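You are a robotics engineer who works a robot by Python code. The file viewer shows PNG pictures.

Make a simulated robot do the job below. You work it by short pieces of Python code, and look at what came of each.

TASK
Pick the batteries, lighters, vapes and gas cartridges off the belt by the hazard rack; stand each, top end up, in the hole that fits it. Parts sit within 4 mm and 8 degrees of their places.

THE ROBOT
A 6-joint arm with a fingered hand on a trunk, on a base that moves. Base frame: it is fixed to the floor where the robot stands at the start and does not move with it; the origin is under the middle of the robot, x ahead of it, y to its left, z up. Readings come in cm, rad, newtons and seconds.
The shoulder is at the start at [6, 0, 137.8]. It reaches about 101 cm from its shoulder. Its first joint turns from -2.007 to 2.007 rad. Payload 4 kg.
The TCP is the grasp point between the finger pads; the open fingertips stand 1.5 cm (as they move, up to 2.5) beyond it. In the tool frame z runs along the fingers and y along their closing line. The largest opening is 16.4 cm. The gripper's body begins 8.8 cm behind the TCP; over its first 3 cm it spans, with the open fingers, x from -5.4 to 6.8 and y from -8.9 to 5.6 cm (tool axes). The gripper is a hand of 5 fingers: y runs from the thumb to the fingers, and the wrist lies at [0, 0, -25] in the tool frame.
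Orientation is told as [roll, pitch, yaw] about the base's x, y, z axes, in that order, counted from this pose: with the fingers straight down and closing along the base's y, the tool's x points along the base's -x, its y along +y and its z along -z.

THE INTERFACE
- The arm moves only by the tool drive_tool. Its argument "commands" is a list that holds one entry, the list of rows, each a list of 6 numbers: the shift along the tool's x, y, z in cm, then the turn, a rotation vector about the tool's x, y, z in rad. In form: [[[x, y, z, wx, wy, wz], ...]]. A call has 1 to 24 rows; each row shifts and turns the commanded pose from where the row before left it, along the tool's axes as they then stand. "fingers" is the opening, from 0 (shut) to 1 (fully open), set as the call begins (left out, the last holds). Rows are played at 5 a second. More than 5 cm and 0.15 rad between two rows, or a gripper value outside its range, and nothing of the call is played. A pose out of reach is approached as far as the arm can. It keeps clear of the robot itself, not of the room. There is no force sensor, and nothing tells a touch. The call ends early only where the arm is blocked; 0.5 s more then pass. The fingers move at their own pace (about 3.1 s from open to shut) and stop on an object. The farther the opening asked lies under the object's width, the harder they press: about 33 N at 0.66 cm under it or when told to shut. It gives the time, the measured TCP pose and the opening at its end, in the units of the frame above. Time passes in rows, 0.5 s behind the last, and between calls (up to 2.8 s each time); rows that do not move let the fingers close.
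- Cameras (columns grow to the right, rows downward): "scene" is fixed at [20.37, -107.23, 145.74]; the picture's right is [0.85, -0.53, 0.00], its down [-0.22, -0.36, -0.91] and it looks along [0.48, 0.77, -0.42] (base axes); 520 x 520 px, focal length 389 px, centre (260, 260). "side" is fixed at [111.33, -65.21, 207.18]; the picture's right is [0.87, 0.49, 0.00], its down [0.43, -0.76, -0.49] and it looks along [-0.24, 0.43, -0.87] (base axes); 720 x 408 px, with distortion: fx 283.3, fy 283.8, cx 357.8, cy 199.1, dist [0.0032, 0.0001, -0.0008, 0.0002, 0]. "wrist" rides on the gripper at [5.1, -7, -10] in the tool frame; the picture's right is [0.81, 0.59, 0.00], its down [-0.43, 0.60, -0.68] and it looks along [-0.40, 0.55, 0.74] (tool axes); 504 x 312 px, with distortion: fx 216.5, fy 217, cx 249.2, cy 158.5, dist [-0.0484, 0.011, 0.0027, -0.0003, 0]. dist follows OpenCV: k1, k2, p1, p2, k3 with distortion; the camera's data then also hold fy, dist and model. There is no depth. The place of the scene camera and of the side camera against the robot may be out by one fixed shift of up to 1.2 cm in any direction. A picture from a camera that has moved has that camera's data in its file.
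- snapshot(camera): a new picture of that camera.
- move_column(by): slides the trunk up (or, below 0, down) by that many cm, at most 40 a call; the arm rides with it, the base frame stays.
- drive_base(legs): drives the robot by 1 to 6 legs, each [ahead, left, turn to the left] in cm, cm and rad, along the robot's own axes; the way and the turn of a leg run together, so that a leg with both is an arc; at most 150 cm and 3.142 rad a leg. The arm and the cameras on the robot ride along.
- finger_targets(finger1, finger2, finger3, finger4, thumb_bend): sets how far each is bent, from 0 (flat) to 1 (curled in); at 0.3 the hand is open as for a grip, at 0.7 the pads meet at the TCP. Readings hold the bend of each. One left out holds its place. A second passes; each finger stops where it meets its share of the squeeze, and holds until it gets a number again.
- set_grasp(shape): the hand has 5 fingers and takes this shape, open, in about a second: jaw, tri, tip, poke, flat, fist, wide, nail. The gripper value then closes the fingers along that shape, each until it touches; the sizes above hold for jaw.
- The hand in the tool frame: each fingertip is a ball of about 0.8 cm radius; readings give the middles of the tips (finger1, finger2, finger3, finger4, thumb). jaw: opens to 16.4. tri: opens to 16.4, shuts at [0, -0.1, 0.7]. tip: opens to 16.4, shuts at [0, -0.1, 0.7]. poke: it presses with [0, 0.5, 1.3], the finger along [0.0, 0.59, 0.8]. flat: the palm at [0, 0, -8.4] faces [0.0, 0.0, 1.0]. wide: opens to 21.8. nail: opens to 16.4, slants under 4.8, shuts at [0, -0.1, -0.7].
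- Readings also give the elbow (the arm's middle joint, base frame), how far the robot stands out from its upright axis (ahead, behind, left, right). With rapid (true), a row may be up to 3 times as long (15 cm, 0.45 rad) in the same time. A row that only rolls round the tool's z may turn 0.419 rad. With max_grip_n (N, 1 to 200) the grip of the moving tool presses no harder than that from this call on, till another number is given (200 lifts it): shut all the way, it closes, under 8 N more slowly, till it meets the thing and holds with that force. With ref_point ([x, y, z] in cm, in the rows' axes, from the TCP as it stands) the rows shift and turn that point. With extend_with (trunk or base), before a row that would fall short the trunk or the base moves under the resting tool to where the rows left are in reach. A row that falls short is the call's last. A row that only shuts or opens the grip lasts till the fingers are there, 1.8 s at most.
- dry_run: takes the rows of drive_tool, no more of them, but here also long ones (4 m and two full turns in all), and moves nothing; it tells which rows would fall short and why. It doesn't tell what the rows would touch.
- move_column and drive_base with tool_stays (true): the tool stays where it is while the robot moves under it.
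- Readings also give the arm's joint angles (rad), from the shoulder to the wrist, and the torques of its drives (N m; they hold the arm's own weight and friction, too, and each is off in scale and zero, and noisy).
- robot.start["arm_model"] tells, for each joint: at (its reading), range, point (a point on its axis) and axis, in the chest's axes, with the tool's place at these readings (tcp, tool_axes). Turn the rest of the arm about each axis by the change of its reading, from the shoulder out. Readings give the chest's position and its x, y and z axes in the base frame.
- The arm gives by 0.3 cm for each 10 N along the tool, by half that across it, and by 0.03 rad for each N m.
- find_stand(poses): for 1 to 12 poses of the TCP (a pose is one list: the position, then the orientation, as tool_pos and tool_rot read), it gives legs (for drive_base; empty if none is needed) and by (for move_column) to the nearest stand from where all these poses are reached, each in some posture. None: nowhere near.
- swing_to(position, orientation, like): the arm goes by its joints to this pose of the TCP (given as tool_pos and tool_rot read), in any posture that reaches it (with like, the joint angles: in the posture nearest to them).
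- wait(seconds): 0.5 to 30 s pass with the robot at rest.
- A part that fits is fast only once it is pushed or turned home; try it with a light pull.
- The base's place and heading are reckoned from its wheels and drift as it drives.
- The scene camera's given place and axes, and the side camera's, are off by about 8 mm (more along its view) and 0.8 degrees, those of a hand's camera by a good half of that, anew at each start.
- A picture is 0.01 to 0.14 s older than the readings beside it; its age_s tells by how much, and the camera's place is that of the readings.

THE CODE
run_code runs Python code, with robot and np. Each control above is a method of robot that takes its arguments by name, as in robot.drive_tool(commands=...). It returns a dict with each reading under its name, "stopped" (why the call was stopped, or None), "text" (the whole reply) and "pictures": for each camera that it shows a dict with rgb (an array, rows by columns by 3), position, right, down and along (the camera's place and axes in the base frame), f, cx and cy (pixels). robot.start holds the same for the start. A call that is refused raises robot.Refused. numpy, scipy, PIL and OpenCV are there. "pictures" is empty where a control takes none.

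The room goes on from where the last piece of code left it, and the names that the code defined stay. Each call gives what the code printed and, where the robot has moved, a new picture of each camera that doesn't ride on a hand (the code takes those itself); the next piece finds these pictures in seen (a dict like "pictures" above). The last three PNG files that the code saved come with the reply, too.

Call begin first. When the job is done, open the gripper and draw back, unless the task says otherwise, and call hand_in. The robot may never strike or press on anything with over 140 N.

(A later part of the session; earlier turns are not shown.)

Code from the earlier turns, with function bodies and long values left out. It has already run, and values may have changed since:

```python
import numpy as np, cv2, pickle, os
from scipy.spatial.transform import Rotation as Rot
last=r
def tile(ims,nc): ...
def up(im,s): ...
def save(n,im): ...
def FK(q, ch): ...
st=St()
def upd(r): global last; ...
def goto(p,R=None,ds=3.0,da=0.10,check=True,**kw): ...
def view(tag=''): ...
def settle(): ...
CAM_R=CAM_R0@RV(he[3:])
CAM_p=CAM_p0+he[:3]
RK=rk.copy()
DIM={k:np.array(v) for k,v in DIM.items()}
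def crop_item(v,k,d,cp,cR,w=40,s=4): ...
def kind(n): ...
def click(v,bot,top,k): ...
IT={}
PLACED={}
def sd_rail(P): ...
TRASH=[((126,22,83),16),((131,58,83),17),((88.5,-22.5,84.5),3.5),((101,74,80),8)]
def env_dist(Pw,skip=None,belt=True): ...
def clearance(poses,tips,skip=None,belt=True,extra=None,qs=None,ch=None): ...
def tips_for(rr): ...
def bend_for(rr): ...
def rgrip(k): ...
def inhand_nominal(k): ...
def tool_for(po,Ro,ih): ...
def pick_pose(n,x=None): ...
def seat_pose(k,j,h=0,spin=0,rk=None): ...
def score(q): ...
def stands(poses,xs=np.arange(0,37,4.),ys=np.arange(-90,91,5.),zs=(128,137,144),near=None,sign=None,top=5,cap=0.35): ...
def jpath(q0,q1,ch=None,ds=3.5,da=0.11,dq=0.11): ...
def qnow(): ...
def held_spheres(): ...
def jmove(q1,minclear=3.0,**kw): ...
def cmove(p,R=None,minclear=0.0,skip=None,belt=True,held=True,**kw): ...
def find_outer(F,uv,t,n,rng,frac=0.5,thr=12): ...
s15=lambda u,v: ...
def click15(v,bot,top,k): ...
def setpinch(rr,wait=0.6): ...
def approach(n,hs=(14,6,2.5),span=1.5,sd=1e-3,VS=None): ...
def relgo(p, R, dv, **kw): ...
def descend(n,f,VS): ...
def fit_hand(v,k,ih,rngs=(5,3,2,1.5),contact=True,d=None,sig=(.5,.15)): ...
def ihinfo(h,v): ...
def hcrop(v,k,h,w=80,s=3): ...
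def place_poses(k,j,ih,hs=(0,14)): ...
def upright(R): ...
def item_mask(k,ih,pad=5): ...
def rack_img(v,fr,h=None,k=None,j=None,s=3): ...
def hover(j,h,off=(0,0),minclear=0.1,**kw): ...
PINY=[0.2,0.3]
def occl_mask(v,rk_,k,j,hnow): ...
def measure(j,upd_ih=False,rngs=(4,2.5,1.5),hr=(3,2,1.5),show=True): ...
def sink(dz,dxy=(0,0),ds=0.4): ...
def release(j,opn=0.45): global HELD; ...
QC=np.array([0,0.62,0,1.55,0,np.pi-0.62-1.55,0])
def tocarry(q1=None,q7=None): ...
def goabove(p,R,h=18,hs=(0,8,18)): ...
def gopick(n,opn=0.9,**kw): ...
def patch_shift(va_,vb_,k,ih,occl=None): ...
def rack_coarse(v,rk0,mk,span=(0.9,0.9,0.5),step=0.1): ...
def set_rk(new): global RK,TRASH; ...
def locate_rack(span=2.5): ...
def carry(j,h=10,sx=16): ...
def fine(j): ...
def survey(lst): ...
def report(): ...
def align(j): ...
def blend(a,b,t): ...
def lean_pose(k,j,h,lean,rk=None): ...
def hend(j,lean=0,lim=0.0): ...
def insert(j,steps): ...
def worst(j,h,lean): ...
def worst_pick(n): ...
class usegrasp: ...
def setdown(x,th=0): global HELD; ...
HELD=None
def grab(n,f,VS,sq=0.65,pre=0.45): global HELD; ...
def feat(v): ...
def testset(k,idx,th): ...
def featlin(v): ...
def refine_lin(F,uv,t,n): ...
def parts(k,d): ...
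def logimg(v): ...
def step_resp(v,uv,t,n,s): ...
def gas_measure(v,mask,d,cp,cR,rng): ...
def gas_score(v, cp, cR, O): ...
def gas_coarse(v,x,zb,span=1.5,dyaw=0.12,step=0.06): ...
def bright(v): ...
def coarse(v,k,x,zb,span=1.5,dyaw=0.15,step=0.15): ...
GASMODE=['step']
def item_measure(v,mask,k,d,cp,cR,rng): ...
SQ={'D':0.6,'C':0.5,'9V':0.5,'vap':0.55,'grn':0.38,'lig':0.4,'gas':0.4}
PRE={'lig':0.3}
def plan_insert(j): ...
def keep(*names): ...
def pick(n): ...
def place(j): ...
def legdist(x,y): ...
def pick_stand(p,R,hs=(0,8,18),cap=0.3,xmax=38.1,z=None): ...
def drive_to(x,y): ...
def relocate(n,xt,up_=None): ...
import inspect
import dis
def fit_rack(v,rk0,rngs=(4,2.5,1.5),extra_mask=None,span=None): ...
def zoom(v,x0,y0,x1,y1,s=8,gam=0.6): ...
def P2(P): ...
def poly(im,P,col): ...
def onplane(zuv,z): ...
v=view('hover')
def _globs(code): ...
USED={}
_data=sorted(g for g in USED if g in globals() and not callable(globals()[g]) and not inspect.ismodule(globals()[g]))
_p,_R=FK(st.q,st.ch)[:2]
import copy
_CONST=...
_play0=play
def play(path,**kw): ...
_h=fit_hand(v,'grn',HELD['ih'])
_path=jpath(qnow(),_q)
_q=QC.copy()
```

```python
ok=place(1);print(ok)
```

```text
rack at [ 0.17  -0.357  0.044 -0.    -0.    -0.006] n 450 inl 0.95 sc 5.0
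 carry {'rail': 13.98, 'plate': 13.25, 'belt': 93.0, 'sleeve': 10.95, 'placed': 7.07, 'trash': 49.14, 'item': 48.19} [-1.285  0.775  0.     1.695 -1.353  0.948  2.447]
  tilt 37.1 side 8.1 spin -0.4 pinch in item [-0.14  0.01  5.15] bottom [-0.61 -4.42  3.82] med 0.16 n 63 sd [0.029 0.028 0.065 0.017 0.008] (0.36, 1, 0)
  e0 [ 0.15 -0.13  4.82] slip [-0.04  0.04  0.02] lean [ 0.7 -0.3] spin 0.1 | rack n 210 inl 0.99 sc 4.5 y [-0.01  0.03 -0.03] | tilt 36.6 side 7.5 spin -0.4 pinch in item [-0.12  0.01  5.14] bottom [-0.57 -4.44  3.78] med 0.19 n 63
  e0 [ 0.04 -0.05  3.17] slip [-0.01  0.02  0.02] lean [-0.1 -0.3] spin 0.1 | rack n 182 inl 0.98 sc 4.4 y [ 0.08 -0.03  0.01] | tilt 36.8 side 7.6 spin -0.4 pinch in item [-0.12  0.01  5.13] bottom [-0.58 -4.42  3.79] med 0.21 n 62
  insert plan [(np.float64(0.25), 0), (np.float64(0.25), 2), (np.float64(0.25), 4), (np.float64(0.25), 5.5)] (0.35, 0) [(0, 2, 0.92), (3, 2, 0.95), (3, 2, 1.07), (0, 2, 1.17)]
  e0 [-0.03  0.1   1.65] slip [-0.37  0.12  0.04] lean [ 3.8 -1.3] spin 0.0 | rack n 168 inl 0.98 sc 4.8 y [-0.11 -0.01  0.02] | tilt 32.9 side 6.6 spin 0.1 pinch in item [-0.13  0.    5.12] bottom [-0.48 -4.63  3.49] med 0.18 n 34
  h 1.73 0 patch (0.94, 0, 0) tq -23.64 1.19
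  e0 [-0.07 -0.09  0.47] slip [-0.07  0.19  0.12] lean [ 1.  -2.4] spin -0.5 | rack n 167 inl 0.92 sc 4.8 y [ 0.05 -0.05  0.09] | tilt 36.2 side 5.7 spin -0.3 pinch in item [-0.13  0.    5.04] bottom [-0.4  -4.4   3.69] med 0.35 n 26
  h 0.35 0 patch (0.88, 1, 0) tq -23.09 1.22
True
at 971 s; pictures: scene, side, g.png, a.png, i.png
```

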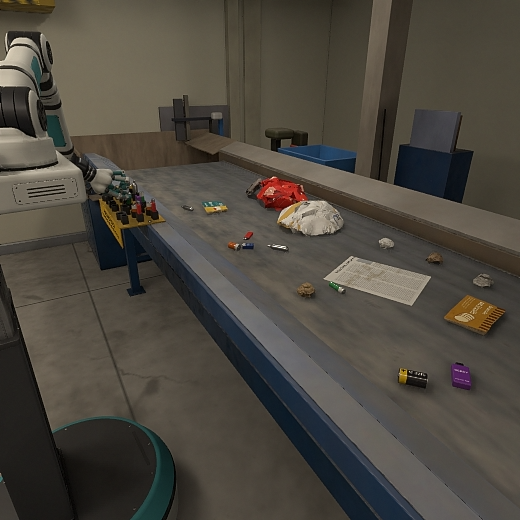

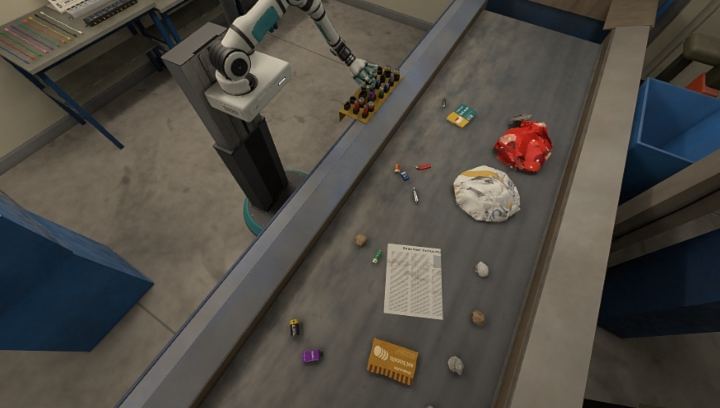

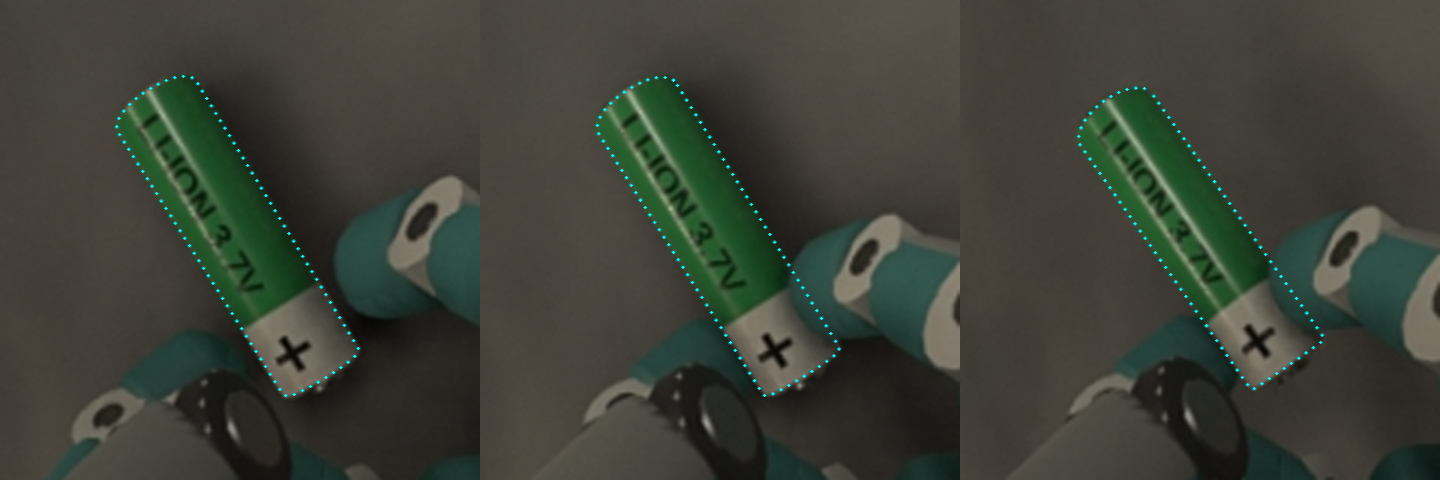

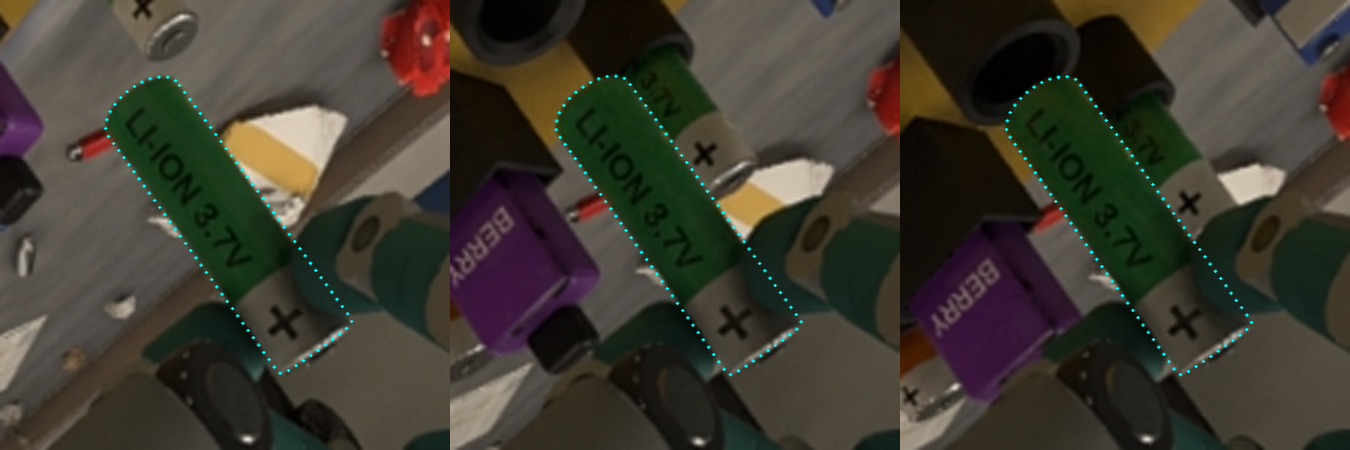

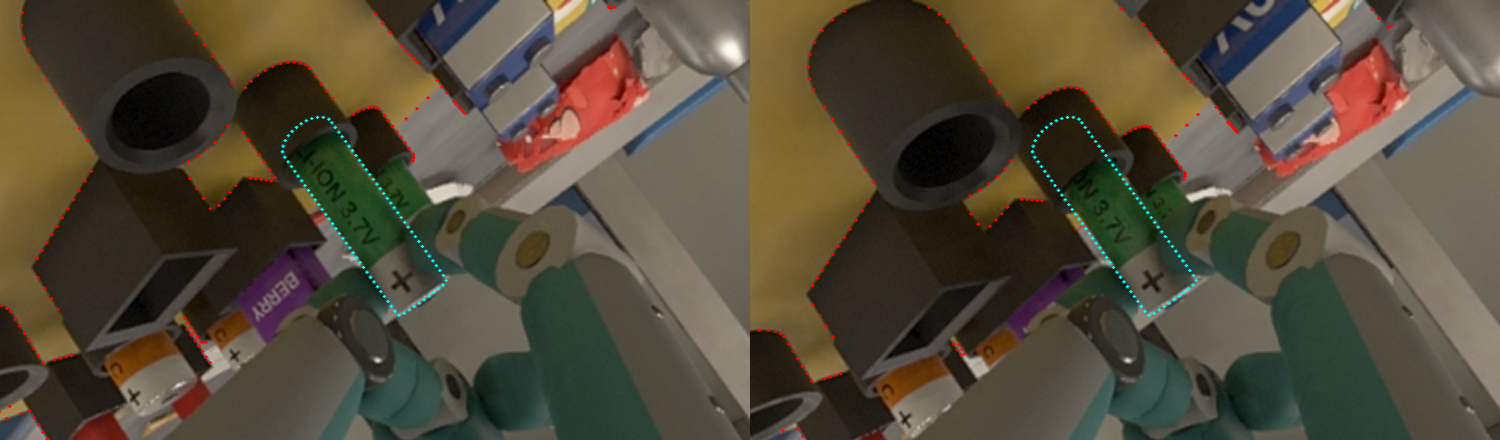

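```python
release(1,opn=0.3)
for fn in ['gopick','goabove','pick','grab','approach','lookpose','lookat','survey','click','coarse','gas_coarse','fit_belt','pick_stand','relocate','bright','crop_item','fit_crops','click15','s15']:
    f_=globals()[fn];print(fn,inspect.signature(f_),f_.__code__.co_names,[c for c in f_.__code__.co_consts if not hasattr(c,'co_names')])
print(IT['gas1'],TRASH)
```

```text
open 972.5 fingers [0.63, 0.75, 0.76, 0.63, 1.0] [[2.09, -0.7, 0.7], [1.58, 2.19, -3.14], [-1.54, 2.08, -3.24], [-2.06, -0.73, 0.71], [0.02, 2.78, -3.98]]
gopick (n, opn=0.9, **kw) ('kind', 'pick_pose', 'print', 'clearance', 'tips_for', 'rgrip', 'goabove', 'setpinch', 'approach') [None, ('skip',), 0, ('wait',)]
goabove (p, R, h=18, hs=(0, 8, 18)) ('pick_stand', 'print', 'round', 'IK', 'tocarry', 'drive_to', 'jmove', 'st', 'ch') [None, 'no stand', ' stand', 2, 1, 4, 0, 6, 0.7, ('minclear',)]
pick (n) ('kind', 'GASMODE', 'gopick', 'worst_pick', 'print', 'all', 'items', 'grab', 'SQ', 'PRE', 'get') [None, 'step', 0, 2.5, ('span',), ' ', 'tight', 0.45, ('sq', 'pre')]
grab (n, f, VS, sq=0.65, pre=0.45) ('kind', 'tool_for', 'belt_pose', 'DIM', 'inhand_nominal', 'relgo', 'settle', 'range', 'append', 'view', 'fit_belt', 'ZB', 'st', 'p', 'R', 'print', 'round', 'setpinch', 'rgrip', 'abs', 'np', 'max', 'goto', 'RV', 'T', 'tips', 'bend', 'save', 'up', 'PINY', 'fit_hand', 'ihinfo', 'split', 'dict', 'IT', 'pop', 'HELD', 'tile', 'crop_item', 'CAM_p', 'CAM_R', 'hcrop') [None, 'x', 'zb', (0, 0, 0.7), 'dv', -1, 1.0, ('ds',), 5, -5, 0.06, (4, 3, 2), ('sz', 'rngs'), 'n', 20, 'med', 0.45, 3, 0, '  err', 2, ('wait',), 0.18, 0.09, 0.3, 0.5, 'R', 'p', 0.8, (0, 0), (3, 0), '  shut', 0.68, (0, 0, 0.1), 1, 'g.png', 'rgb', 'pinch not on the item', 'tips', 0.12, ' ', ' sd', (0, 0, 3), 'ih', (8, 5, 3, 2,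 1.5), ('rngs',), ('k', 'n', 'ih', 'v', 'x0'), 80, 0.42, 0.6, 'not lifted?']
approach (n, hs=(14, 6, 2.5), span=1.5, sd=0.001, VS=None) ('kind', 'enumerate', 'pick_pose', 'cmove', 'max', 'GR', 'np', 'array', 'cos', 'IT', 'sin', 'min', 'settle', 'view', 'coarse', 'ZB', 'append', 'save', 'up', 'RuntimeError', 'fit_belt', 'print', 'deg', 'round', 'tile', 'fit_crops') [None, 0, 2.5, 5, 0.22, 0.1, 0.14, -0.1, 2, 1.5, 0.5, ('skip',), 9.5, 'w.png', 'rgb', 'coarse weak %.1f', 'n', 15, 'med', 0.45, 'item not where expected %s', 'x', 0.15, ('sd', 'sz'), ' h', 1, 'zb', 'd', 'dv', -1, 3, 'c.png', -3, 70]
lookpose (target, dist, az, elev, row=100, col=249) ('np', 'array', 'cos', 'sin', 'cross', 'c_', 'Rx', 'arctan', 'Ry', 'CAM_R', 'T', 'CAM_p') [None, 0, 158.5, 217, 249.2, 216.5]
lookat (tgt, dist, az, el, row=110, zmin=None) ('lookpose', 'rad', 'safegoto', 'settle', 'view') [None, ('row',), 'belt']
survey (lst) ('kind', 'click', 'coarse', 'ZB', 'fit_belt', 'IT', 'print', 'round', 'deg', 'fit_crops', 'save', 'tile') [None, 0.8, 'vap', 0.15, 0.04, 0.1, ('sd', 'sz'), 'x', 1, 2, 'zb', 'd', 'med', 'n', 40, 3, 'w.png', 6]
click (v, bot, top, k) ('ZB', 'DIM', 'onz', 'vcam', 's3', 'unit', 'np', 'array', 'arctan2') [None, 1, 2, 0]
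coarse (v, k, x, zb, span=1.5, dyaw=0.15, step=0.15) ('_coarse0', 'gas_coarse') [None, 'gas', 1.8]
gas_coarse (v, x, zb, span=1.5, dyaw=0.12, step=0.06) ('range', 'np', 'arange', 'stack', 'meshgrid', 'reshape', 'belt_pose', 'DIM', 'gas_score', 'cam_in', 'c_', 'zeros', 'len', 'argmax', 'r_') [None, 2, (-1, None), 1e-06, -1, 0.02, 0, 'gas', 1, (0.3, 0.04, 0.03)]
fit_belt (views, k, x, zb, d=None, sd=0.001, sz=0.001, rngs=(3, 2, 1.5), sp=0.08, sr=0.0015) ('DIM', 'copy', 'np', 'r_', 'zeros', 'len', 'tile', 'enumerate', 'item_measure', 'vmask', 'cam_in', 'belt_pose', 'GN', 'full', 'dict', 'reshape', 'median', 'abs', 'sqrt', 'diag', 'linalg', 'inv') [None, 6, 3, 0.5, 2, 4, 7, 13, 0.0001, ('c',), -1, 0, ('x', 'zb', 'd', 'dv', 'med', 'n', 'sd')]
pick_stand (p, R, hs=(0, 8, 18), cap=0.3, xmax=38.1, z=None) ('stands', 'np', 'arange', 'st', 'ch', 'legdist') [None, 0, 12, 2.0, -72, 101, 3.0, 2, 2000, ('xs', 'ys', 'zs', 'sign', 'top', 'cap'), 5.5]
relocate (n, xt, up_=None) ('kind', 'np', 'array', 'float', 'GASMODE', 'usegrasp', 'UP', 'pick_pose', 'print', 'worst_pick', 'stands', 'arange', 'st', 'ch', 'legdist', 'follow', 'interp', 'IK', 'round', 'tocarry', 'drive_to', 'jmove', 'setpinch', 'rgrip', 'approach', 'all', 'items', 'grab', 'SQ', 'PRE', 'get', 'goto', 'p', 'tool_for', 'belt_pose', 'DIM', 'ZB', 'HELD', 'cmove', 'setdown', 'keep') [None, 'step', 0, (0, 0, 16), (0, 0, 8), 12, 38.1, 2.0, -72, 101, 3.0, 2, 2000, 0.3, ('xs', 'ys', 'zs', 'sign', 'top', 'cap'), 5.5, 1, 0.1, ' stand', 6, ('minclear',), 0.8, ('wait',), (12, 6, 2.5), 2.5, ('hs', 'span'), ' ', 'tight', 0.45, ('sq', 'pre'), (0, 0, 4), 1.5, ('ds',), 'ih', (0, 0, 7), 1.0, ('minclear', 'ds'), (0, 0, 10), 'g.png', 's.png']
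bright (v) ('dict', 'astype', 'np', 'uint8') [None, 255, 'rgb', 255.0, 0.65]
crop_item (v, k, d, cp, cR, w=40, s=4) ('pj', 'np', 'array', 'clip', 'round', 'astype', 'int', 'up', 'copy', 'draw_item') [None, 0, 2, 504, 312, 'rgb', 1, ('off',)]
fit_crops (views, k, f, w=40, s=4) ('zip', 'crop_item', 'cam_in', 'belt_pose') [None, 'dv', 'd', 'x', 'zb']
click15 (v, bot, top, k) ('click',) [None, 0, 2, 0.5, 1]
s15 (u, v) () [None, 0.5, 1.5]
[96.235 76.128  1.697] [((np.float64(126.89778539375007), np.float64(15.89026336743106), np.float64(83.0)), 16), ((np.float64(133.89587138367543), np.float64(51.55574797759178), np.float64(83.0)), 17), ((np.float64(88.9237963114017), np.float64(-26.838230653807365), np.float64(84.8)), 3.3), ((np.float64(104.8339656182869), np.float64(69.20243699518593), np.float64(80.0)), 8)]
at 976 s; pictures: scene, side, r.png
```

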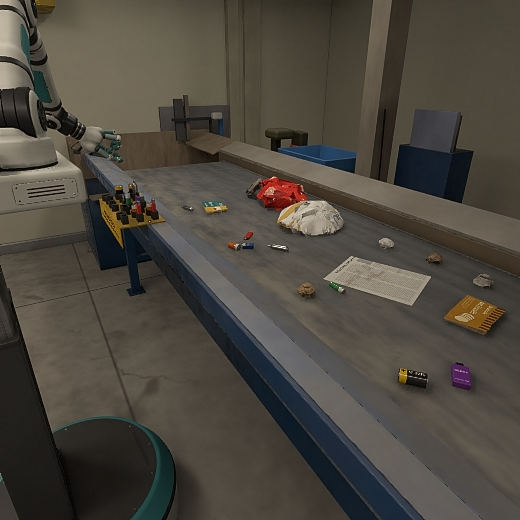

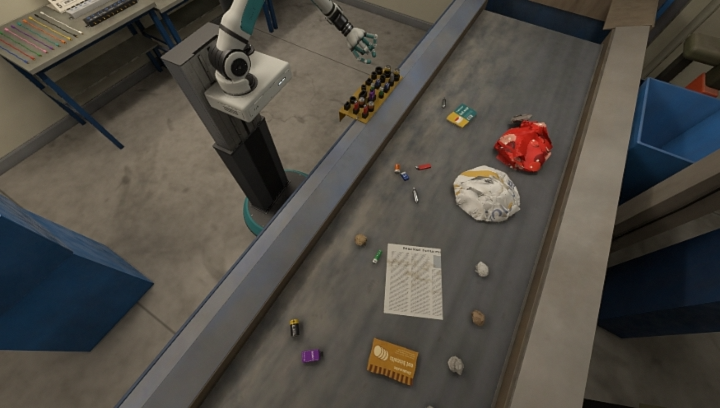

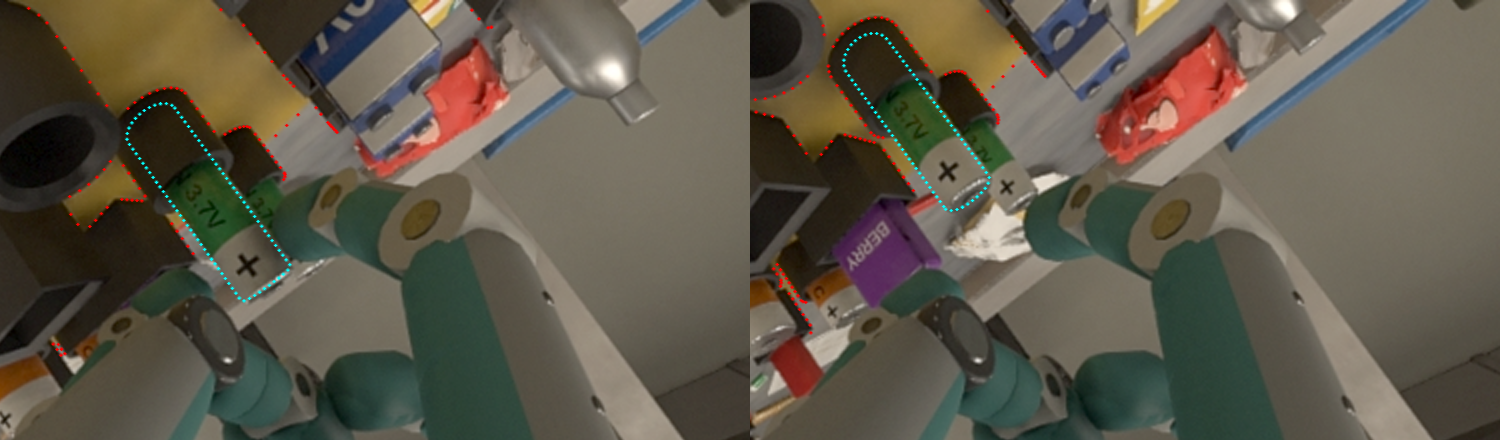

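```python
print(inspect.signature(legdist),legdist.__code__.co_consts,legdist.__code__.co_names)
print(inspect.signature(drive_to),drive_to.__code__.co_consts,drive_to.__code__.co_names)
for _xy in [(38,51),(34,51),(30,51),(26,51),(22,60),(38,30)]:
    try: print(_xy,legdist(*_xy))
    except TypeError: print(_xy,legdist(np.array(_xy)))
_c=seen['scene']
def _ray(c,u,v): return c['along']+c['right']*(u-c['cx'])/c['f']+c['down']*(v-c['cy'])/c['f']
for _uv in [(136,292),(128,290),(144,292),(136,297)]:
    _d=_ray({k:np.array(_c[k]) for k in ('along','right','down','cx','cy','f')},*_uv);_o=np.array(_c['position']);print(_o+_d*(-_o[2]/_d[2]))
_p,_R=pick_pose('gas1')[:2];print(_p)
for _xm in (38.1,32.1,28.1,24.1): print(pick_stand(_p,_R,xmax=_xm))
print(st.base,RK)
```

```text
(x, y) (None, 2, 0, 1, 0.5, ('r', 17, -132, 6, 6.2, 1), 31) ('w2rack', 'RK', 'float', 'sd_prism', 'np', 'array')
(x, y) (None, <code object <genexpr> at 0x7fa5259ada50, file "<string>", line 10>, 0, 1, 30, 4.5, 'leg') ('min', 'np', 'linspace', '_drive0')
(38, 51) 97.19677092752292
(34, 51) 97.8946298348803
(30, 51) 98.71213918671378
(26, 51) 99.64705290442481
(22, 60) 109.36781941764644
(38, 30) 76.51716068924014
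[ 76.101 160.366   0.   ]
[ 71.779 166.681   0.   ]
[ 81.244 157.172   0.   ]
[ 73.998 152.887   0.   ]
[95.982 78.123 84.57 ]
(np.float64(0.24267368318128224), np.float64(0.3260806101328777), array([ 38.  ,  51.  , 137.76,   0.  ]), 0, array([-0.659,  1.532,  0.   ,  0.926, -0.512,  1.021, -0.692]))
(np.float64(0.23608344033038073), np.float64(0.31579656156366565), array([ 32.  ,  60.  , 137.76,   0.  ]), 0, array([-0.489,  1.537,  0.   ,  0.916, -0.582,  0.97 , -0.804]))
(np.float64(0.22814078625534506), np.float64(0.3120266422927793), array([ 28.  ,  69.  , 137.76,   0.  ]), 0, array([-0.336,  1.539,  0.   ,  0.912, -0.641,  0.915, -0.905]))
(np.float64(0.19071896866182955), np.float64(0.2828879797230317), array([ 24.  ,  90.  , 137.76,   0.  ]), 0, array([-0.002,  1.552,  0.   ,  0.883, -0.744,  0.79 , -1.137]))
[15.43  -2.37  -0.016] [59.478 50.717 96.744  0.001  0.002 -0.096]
at 976 s; pictures: none, as the robot has not moved
```

```python
_d0=pick_stand.__defaults__;print(_d0)
pick_stand.__defaults__=(_d0[0],_d0[1],32.1,_d0[3])
goabove(_p,_R);settle()
pick_stand.__defaults__=_d0
v=view();save('w.png',up(bright(v)['rgb'],3))
```

```text
((0, 8, 18), 0.3, 38.1, None)
 stand [ 32.    60.   137.76   0.  ] 0.32 [-0.489  1.537  0.     0.916 -0.582  0.97  -0.804]
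at 991 s; pictures: scene, side, w.png
```

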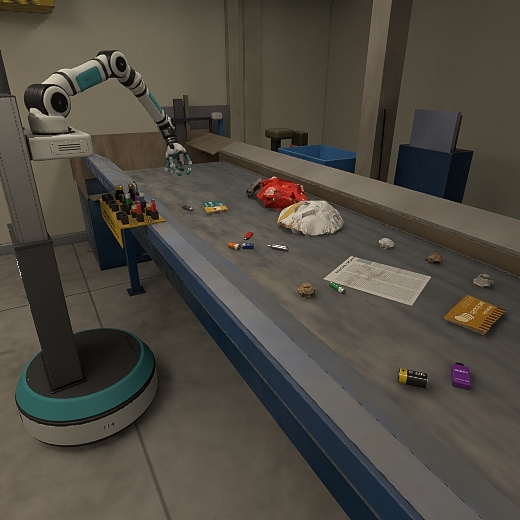

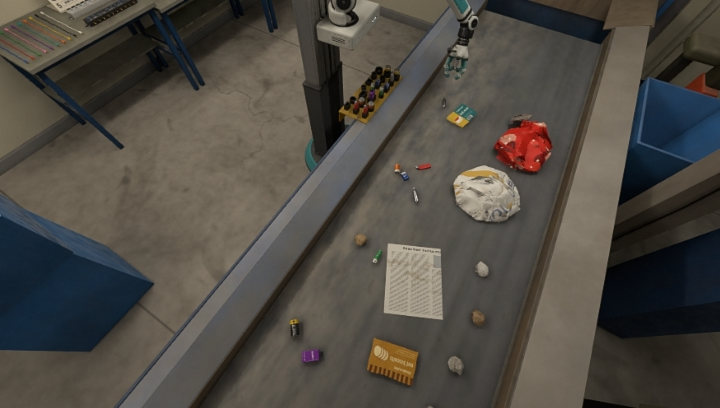

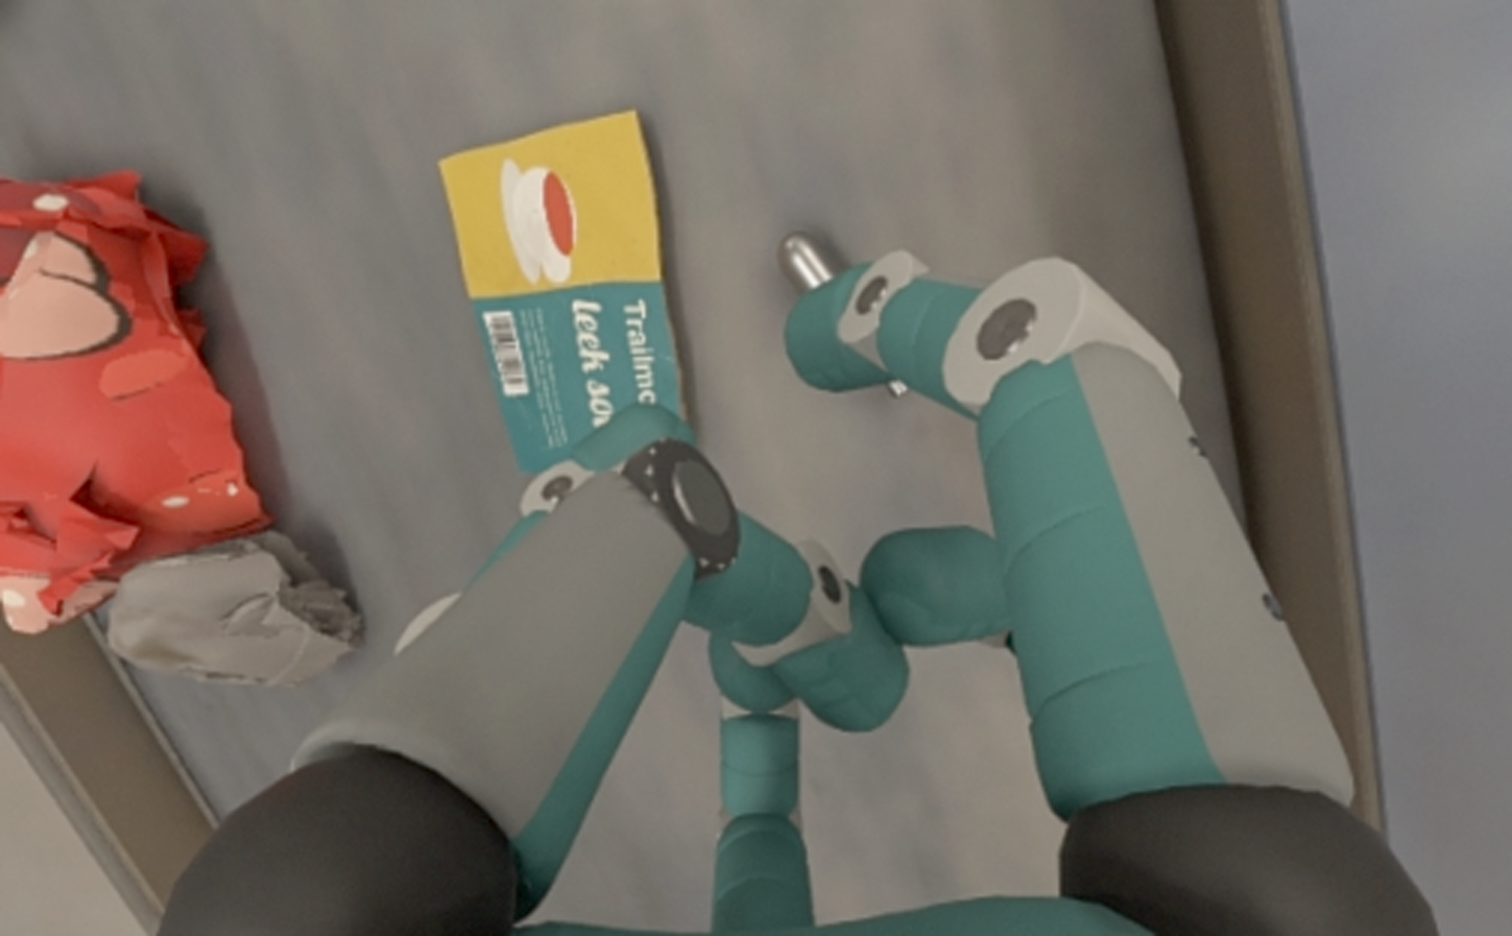

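```python
_x=click(v,(793,232),(901,395),'gas');print(_x,IT['gas1'])
IT['gas1']=_x
GASMODE[0]='step'
setpinch(rgrip('gas')+0.9,wait=0)
_f,_VS=approach('gas1',span=1.5)
print(worst_pick('gas1'))
```

```text
[96.684 77.06   1.764] [96.235 76.128  1.697]
 h 14 x [96.684 76.996] 104.0 zb 82.95 d [1.09 1.09 8.9 ] med 0.2 [61] dv [-0.     0.     0.013]
 h 6 x [96.728 77.041] 104.1 zb 82.97 d [1.09 1.09 8.9 ] med 0.15 [61, 80] dv [-0.043 -0.029 -0.013]
 h 2.5 x [96.749 77.019] 104.1 zb 82.96 d [1.09 1.09 8.9 ] med 0.17 [61, 79, 93] dv [-0.029  0.028 -0.011]
{'belt': [(0, 3, 0.54), (3, 3, 0.54)]}
at 996 s; pictures: scene, side, c.png, w.png
```

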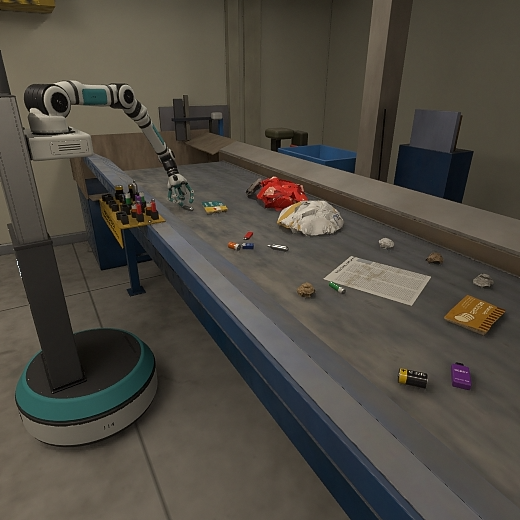

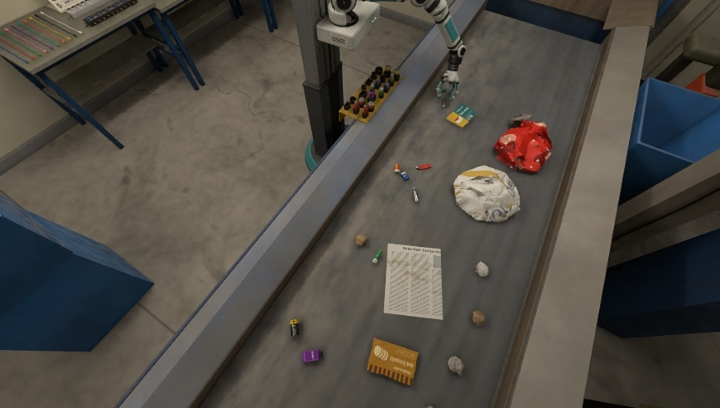

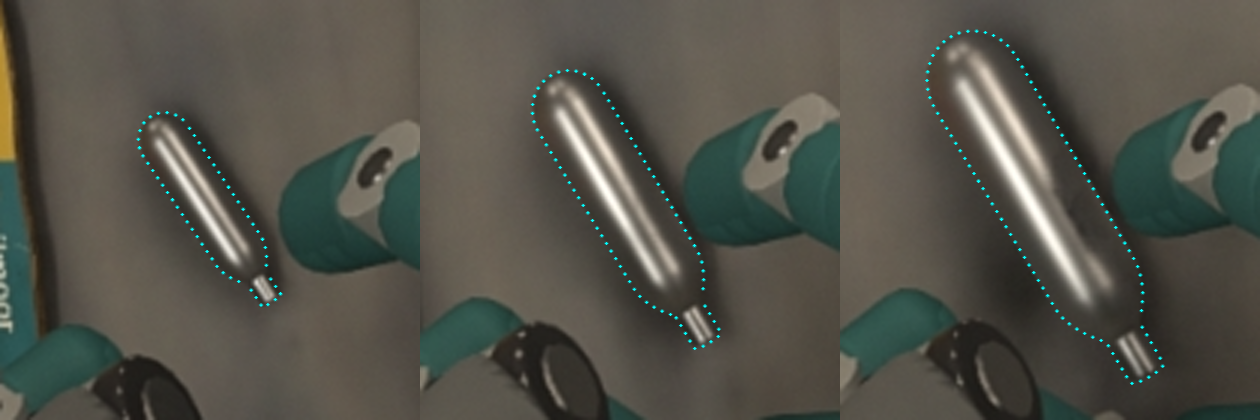

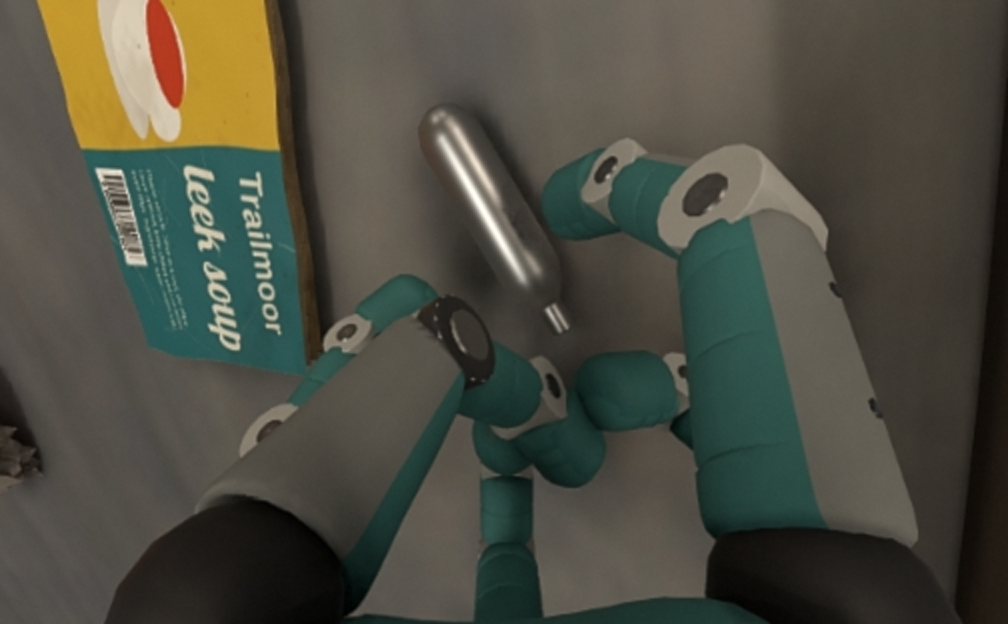

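```python
print(SQ,PRE)
grab('gas1',_f,_VS,sq=SQ['gas'],pre=PRE.get('gas',0.45))
```

```text
{'D': 0.6, 'C': 0.5, '9V': 0.5, 'vap': 0.55, 'grn': 0.38, 'lig': 0.4, 'gas': 0.4} {'lig': 0.3}
  err [ 0.02  0.09 -0.61] x -0.04 zb 82.99
  err [ 0.05  0.05 -0.1 ] x -0.06 zb 83.01
  err [-0.04  0.04 -0.  ] x 0.03 zb 83.02
  shut 0.53 [0.65, 0.75, 0.76, 0.65, 1.0] [ 1.63 -0.55  0.7 ] [-1.61 -0.51  0.62]
  tilt 33.3 side 1.8 spin -0.1 pinch in item [-0.06  0.    5.65] bottom [-0.11 -5.25  3.77] med 0.16 n 85
Traceback (most recent call last):
  File "code109", line 2, in <module>
    grab('gas1',_f,_VS,sq=SQ['gas'],pre=PRE.get('gas',0.45))
    ~~~~^^^^^^^^^^^^^^^^^^^^^^^^^^^^^^^^^^^^^^^^^^^^^^^^^^^^
  File "code102", line 6, in play
    assert repr(globals()[n])==repr(val),'global %s clobbered'%n
           ^^^^^^^^^^^^^^^^^^^^^^^^^^^^^
AssertionError: global PINY clobbered
at 1002 s; pictures: scene, side, g.png
```

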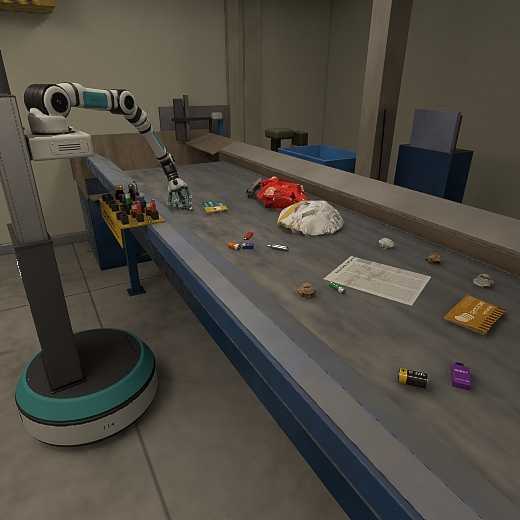

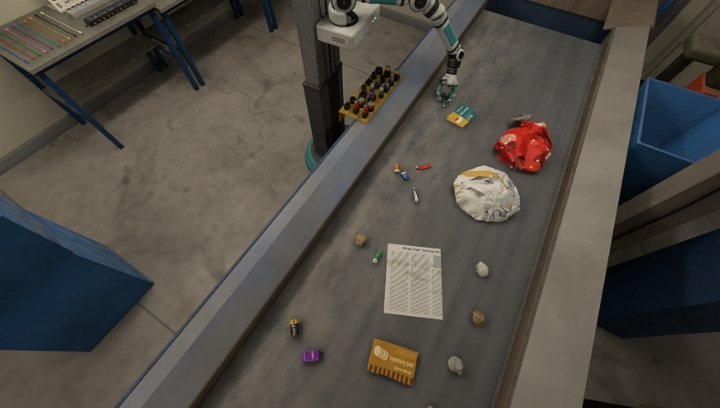

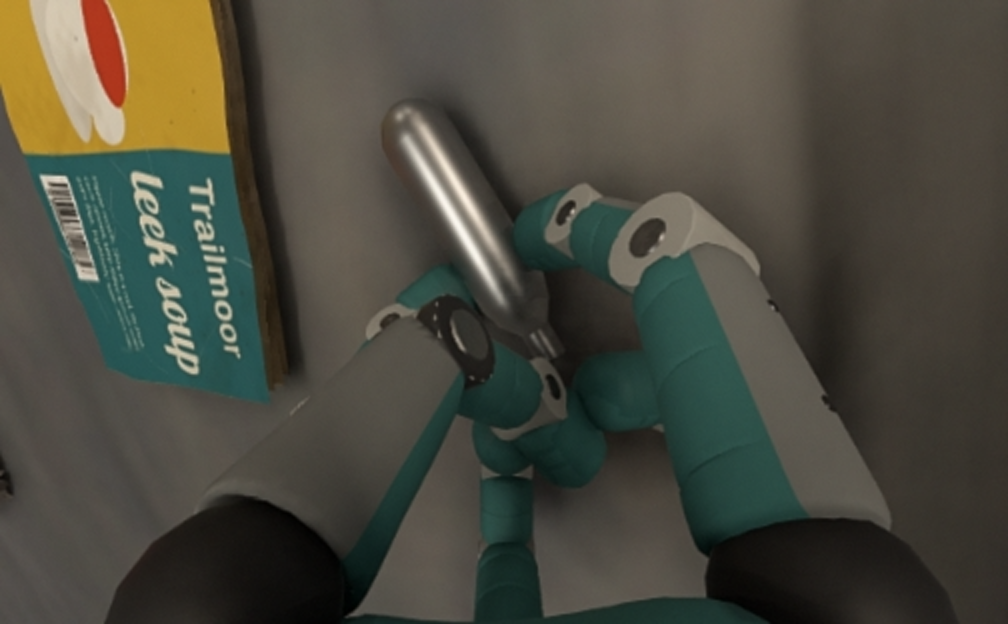

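```python
_CONST.pop('PINY');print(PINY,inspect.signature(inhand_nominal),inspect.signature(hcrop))
def finish_grab(n):
    global HELD
    k=kind(n)
    v1=view('grip');h1=fit_hand(v1,k,inhand_nominal(k));print(ihinfo(h1,v1))
    goto(st.p+[0,0,3],ds=1.0);settle()
    v2=view('lift');h2=fit_hand(v2,k,h1['ih'],rngs=(8,5,3,2,1.5));print(ihinfo(h2,v2))
    HELD=dict(k=k,n=n,ih=h2['ih'],v=v2,x0=IT.pop(n))
    save('g.png',tile([crop_item(v_,k,DIM[k],h_['ih'][1].T@(CAM_p-h_['ih'][0]),h_['ih'][1].T@CAM_R,80,3) for v_,h_ in((v1,h1),(v2,h2))],2))
finish_grab('gas1')
```

```text
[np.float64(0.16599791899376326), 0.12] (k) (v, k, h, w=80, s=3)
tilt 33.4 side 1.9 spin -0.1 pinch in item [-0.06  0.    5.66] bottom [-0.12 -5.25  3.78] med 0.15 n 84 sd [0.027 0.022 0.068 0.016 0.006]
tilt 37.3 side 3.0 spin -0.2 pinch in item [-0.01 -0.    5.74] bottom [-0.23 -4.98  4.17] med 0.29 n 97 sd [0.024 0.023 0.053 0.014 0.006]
at 1004 s; pictures: scene, side, g.png
```

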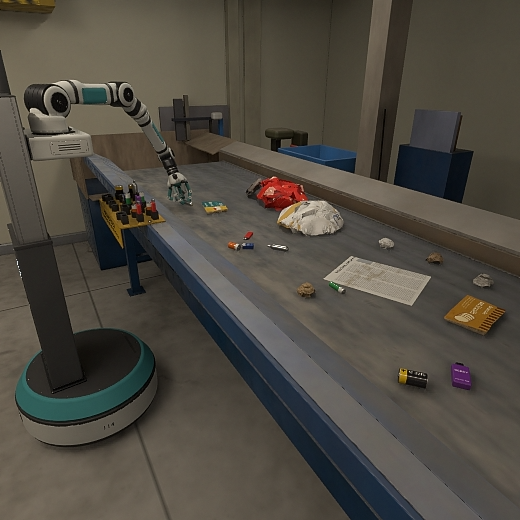

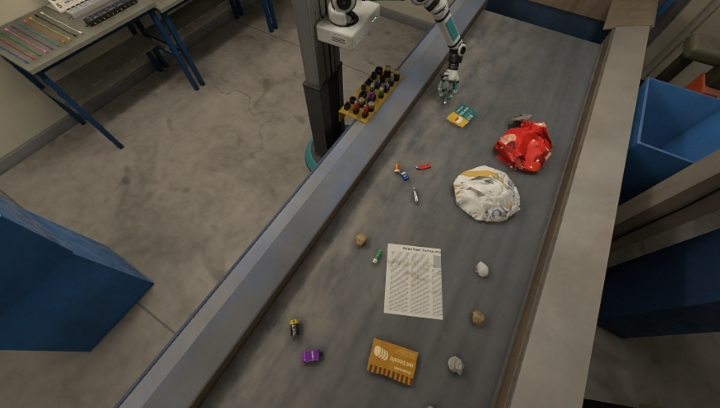

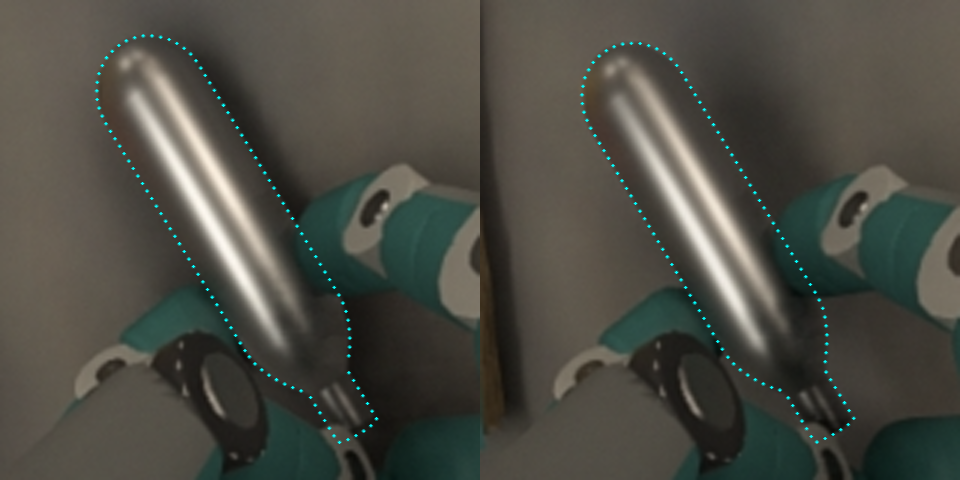

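```python
ok=place(1);print(ok)
```

```text
rack at [-0.166  0.421 -0.003  0.001 -0.    -0.007] n 501 inl 0.96 sc 4.9
 carry {'rail': 13.88, 'plate': 13.15, 'belt': 93.0, 'sleeve': 10.28, 'placed': 6.14, 'trash': 45.53, 'item': 52.94} [-1.271  0.817  0.     1.564 -1.229  0.953  2.257]
  tilt 35.9 side 2.5 spin -0.2 pinch in item [-0.02  0.    5.69] bottom [-0.2  -5.05  4.03] med 0.18 n 76 sd [0.029 0.025 0.072 0.016 0.006] (0.17, 4, 8)
  e0 [-0.04  0.02  5.68] slip [-0.06  0.02  0.03] lean [ 0.7 -0.3] spin -0.1 | rack n 188 inl 1.0 sc 5.0 y [ 0.02 -0.13  0.14] | tilt 35.3 side 2.3 spin -0.1 pinch in item [-0.03  0.    5.66] bottom [-0.17 -5.06  3.97] med 0.18 n 72
  e0 [ 0.06 -0.16  3.8 ] slip [-0.05  0.02  0.01] lean [0.5 0.1] spin -0.1 | rack n 174 inl 0.98 sc 5.0 y [ 0.03 -0.04 -0.13] | tilt 35.2 side 2.3 spin -0.1 pinch in item [-0.03  0.    5.67] bottom [-0.17 -5.08  3.96] med 0.29 n 71
  e0 [-0.03 -0.06  3.99] slip [-0.02  0.01  0.  ] lean [0.2 0.1] spin -0.1 | rack n 174 inl 0.99 sc 5.0 y [ 0.04  0.17 -0.02] | tilt 35.5 side 2.4 spin -0.2 pinch in item [-0.02  0.    5.68] bottom [-0.18 -5.06  3.99] med 0.21 n 73
  insert plan [(np.float64(0.45), 0), (np.float64(0.65), 2), (np.float64(0.75), 4), (np.float64(0.75), 5.5)] (np.float64(0.45), 0) [(0, 2, 0.06), (0, 2, 0.36), (0, 1, 0.38), (3, 2, 0.68)]
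  e0 [0.06 0.12 1.72] slip [-0.24  0.04  0.01] lean [ 2.2 -0.5] spin -0.1 | rack n 145 inl 1.0 sc 4.8 y [-0.09 -0.15  0.03] | tilt 33.3 side 2.1 spin -0.1 pinch in item [-0.03 -0.    5.68] bottom [-0.15 -5.19  3.81] med 0.13 n 46
  h 1.77 0 patch (0.96, 0, 0) tq -24.19 1.14
  e0 [0.03 0.04 0.46] slip [-0.15  0.01 -0.  ] lean [ 1.6 -0.2] spin 0.2 | rack n 145 inl 0.98 sc 4.9 y [-0.08  0.01  0.05] | tilt 34.3 side 2.3 spin -0.1 pinch in item [-0.03 -0.    5.69] bottom [-0.17 -5.14  3.89] med 0.08 n 33
  h 0.45 0 patch (0.96, 0, 0) tq -24.17 1.09
True
at 1029 s; pictures: scene, side, g.png, a.png, i.png
```

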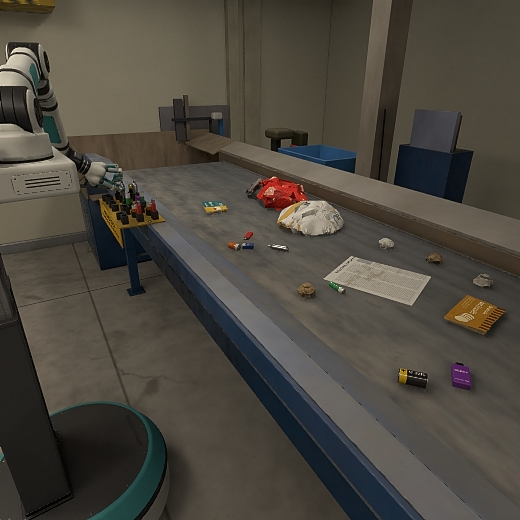

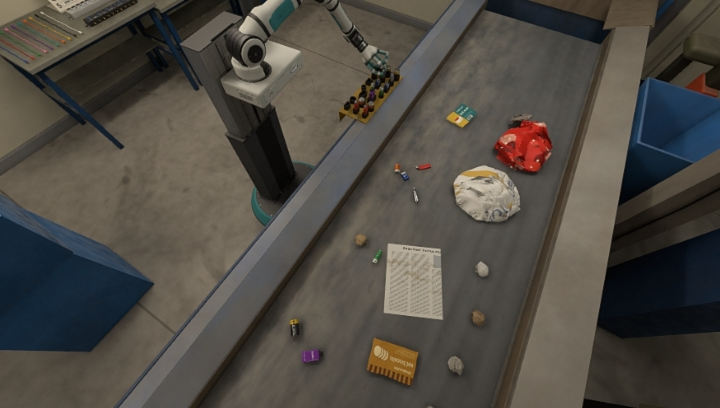

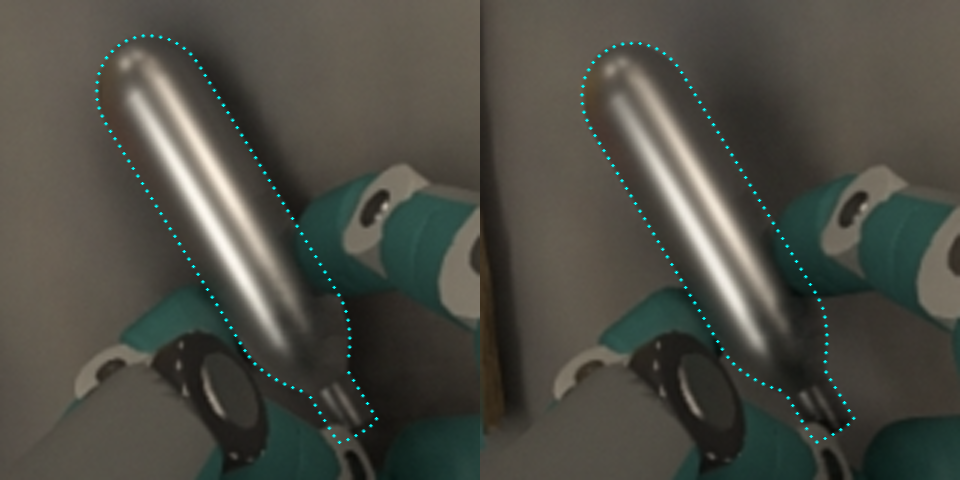

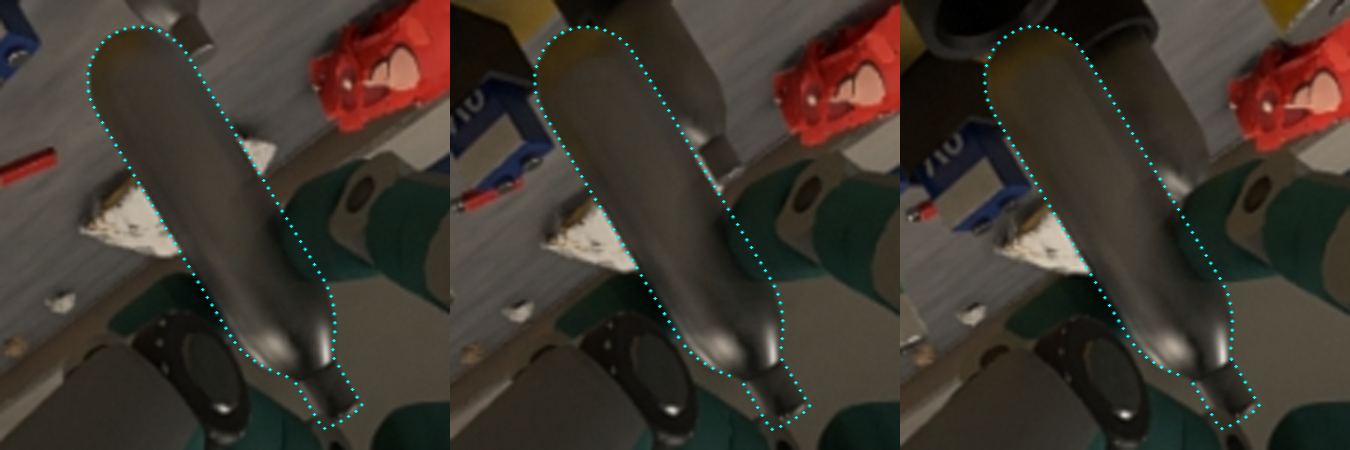

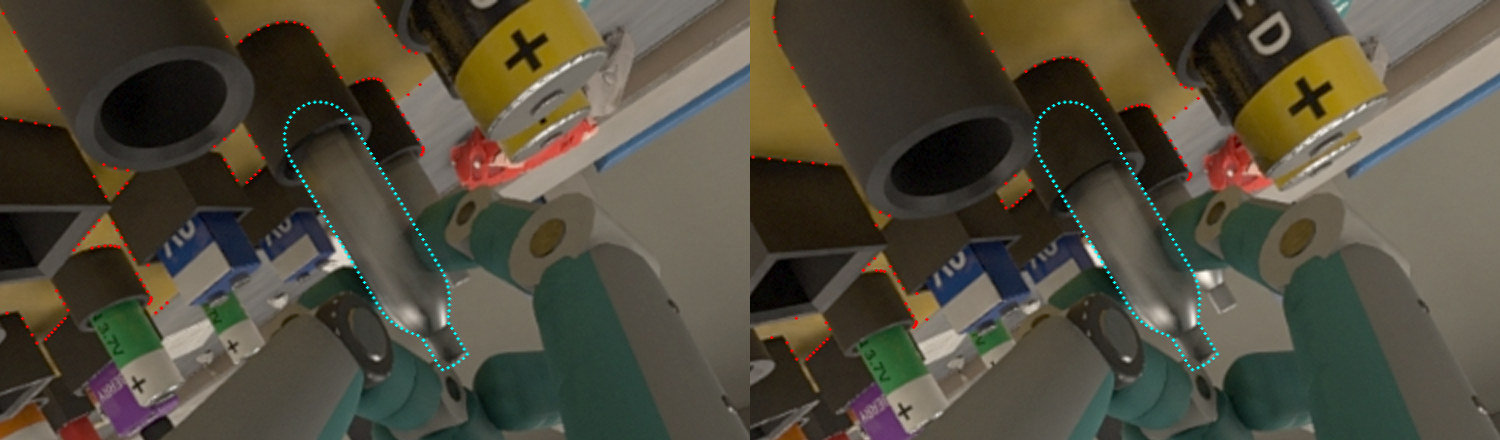

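```python
release(1,opn=0.25)
def sim_near():
    global HELD,PLACED
    P0=dict(PLACED)
    for k in ['D','C','9V','vap','grn','lig','gas']:
        HELD=dict(k=k,ih=inhand_nominal(k),rk=RK.copy())
        print(k,[ (l,np.round(hend(0,l),2)) for l in (0,2,4)],worst(0,0.35,0))
        PLACED[(k,0)]=1
    HELD=None;PLACED.clear();PLACED.update(P0)
sim_near();print(PLACED.keys())
```

```text
open 1030.0 fingers [0.63, 0.75, 0.76, 0.63, 1.0] [[2.08, -0.67, 0.54], [1.58, 2.19, -3.14], [-1.54, 2.08, -3.24], [-2.06, -0.71, 0.66], [0.02, 2.78, -3.98]]
D [(0, np.float64(0.25)), (2, np.float64(0.25)), (4, np.float64(0.25))] [(3, 2, 1.01), (3, 2, 1.07), (3, 2, 1.21), (3, 1, 1.45)]
C [(0, np.float64(0.25)), (2, np.float64(0.25)), (4, np.float64(0.25))] [(3, 2, 0.12), (3, 2, 0.32), (3, 2, 0.71), (3, 1, 0.73)]
9V [(0, np.float64(0.25)), (2, np.float64(0.25)), (4, np.float64(0.25))] [(0, 2, 0.21), (0, 2, 0.42), (0, 3, 0.59), (3, 3, 0.59)]
vap [(0, np.float64(0.35)), (2, np.float64(0.25)), (4, np.float64(0.25))] [(3, 2, 0.04), (3, 1, 0.15), (3, 1, 0.44), (3, 2, 0.53)]
grn [(0, np.float64(0.25)), (2, np.float64(0.25)), (4, np.float64(0.25))] [(0, 2, 0.51), (0, 2, 0.86), (0, 1, 0.9), (0, 2, 1.36)]
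lig [(0, np.float64(0.25)), (2, np.float64(0.25)), (4, np.float64(0.25))] [(0, 2, 0.85), (0, 2, 1.05), (0, 1, 1.26), (0, 2, 1.36)]
gas [(0, np.float64(0.25)), (2, np.float64(0.75)), (4, np.float64(0.85))] [(0, 2, 0.02), (0, 1, 0.28), (0, 2, 0.33), (3, 2, 0.69)]
dict_keys([('D', 2), ('C', 2), ('9V', 2), ('grn', 2), ('lig', 2), ('gas', 2), ('vap', 1), ('D', 1), ('C', 1), ('lig', 1), ('9V', 1), ('grn', 1), ('gas', 1)])
at 1033 s; pictures: scene, side, r.png
```

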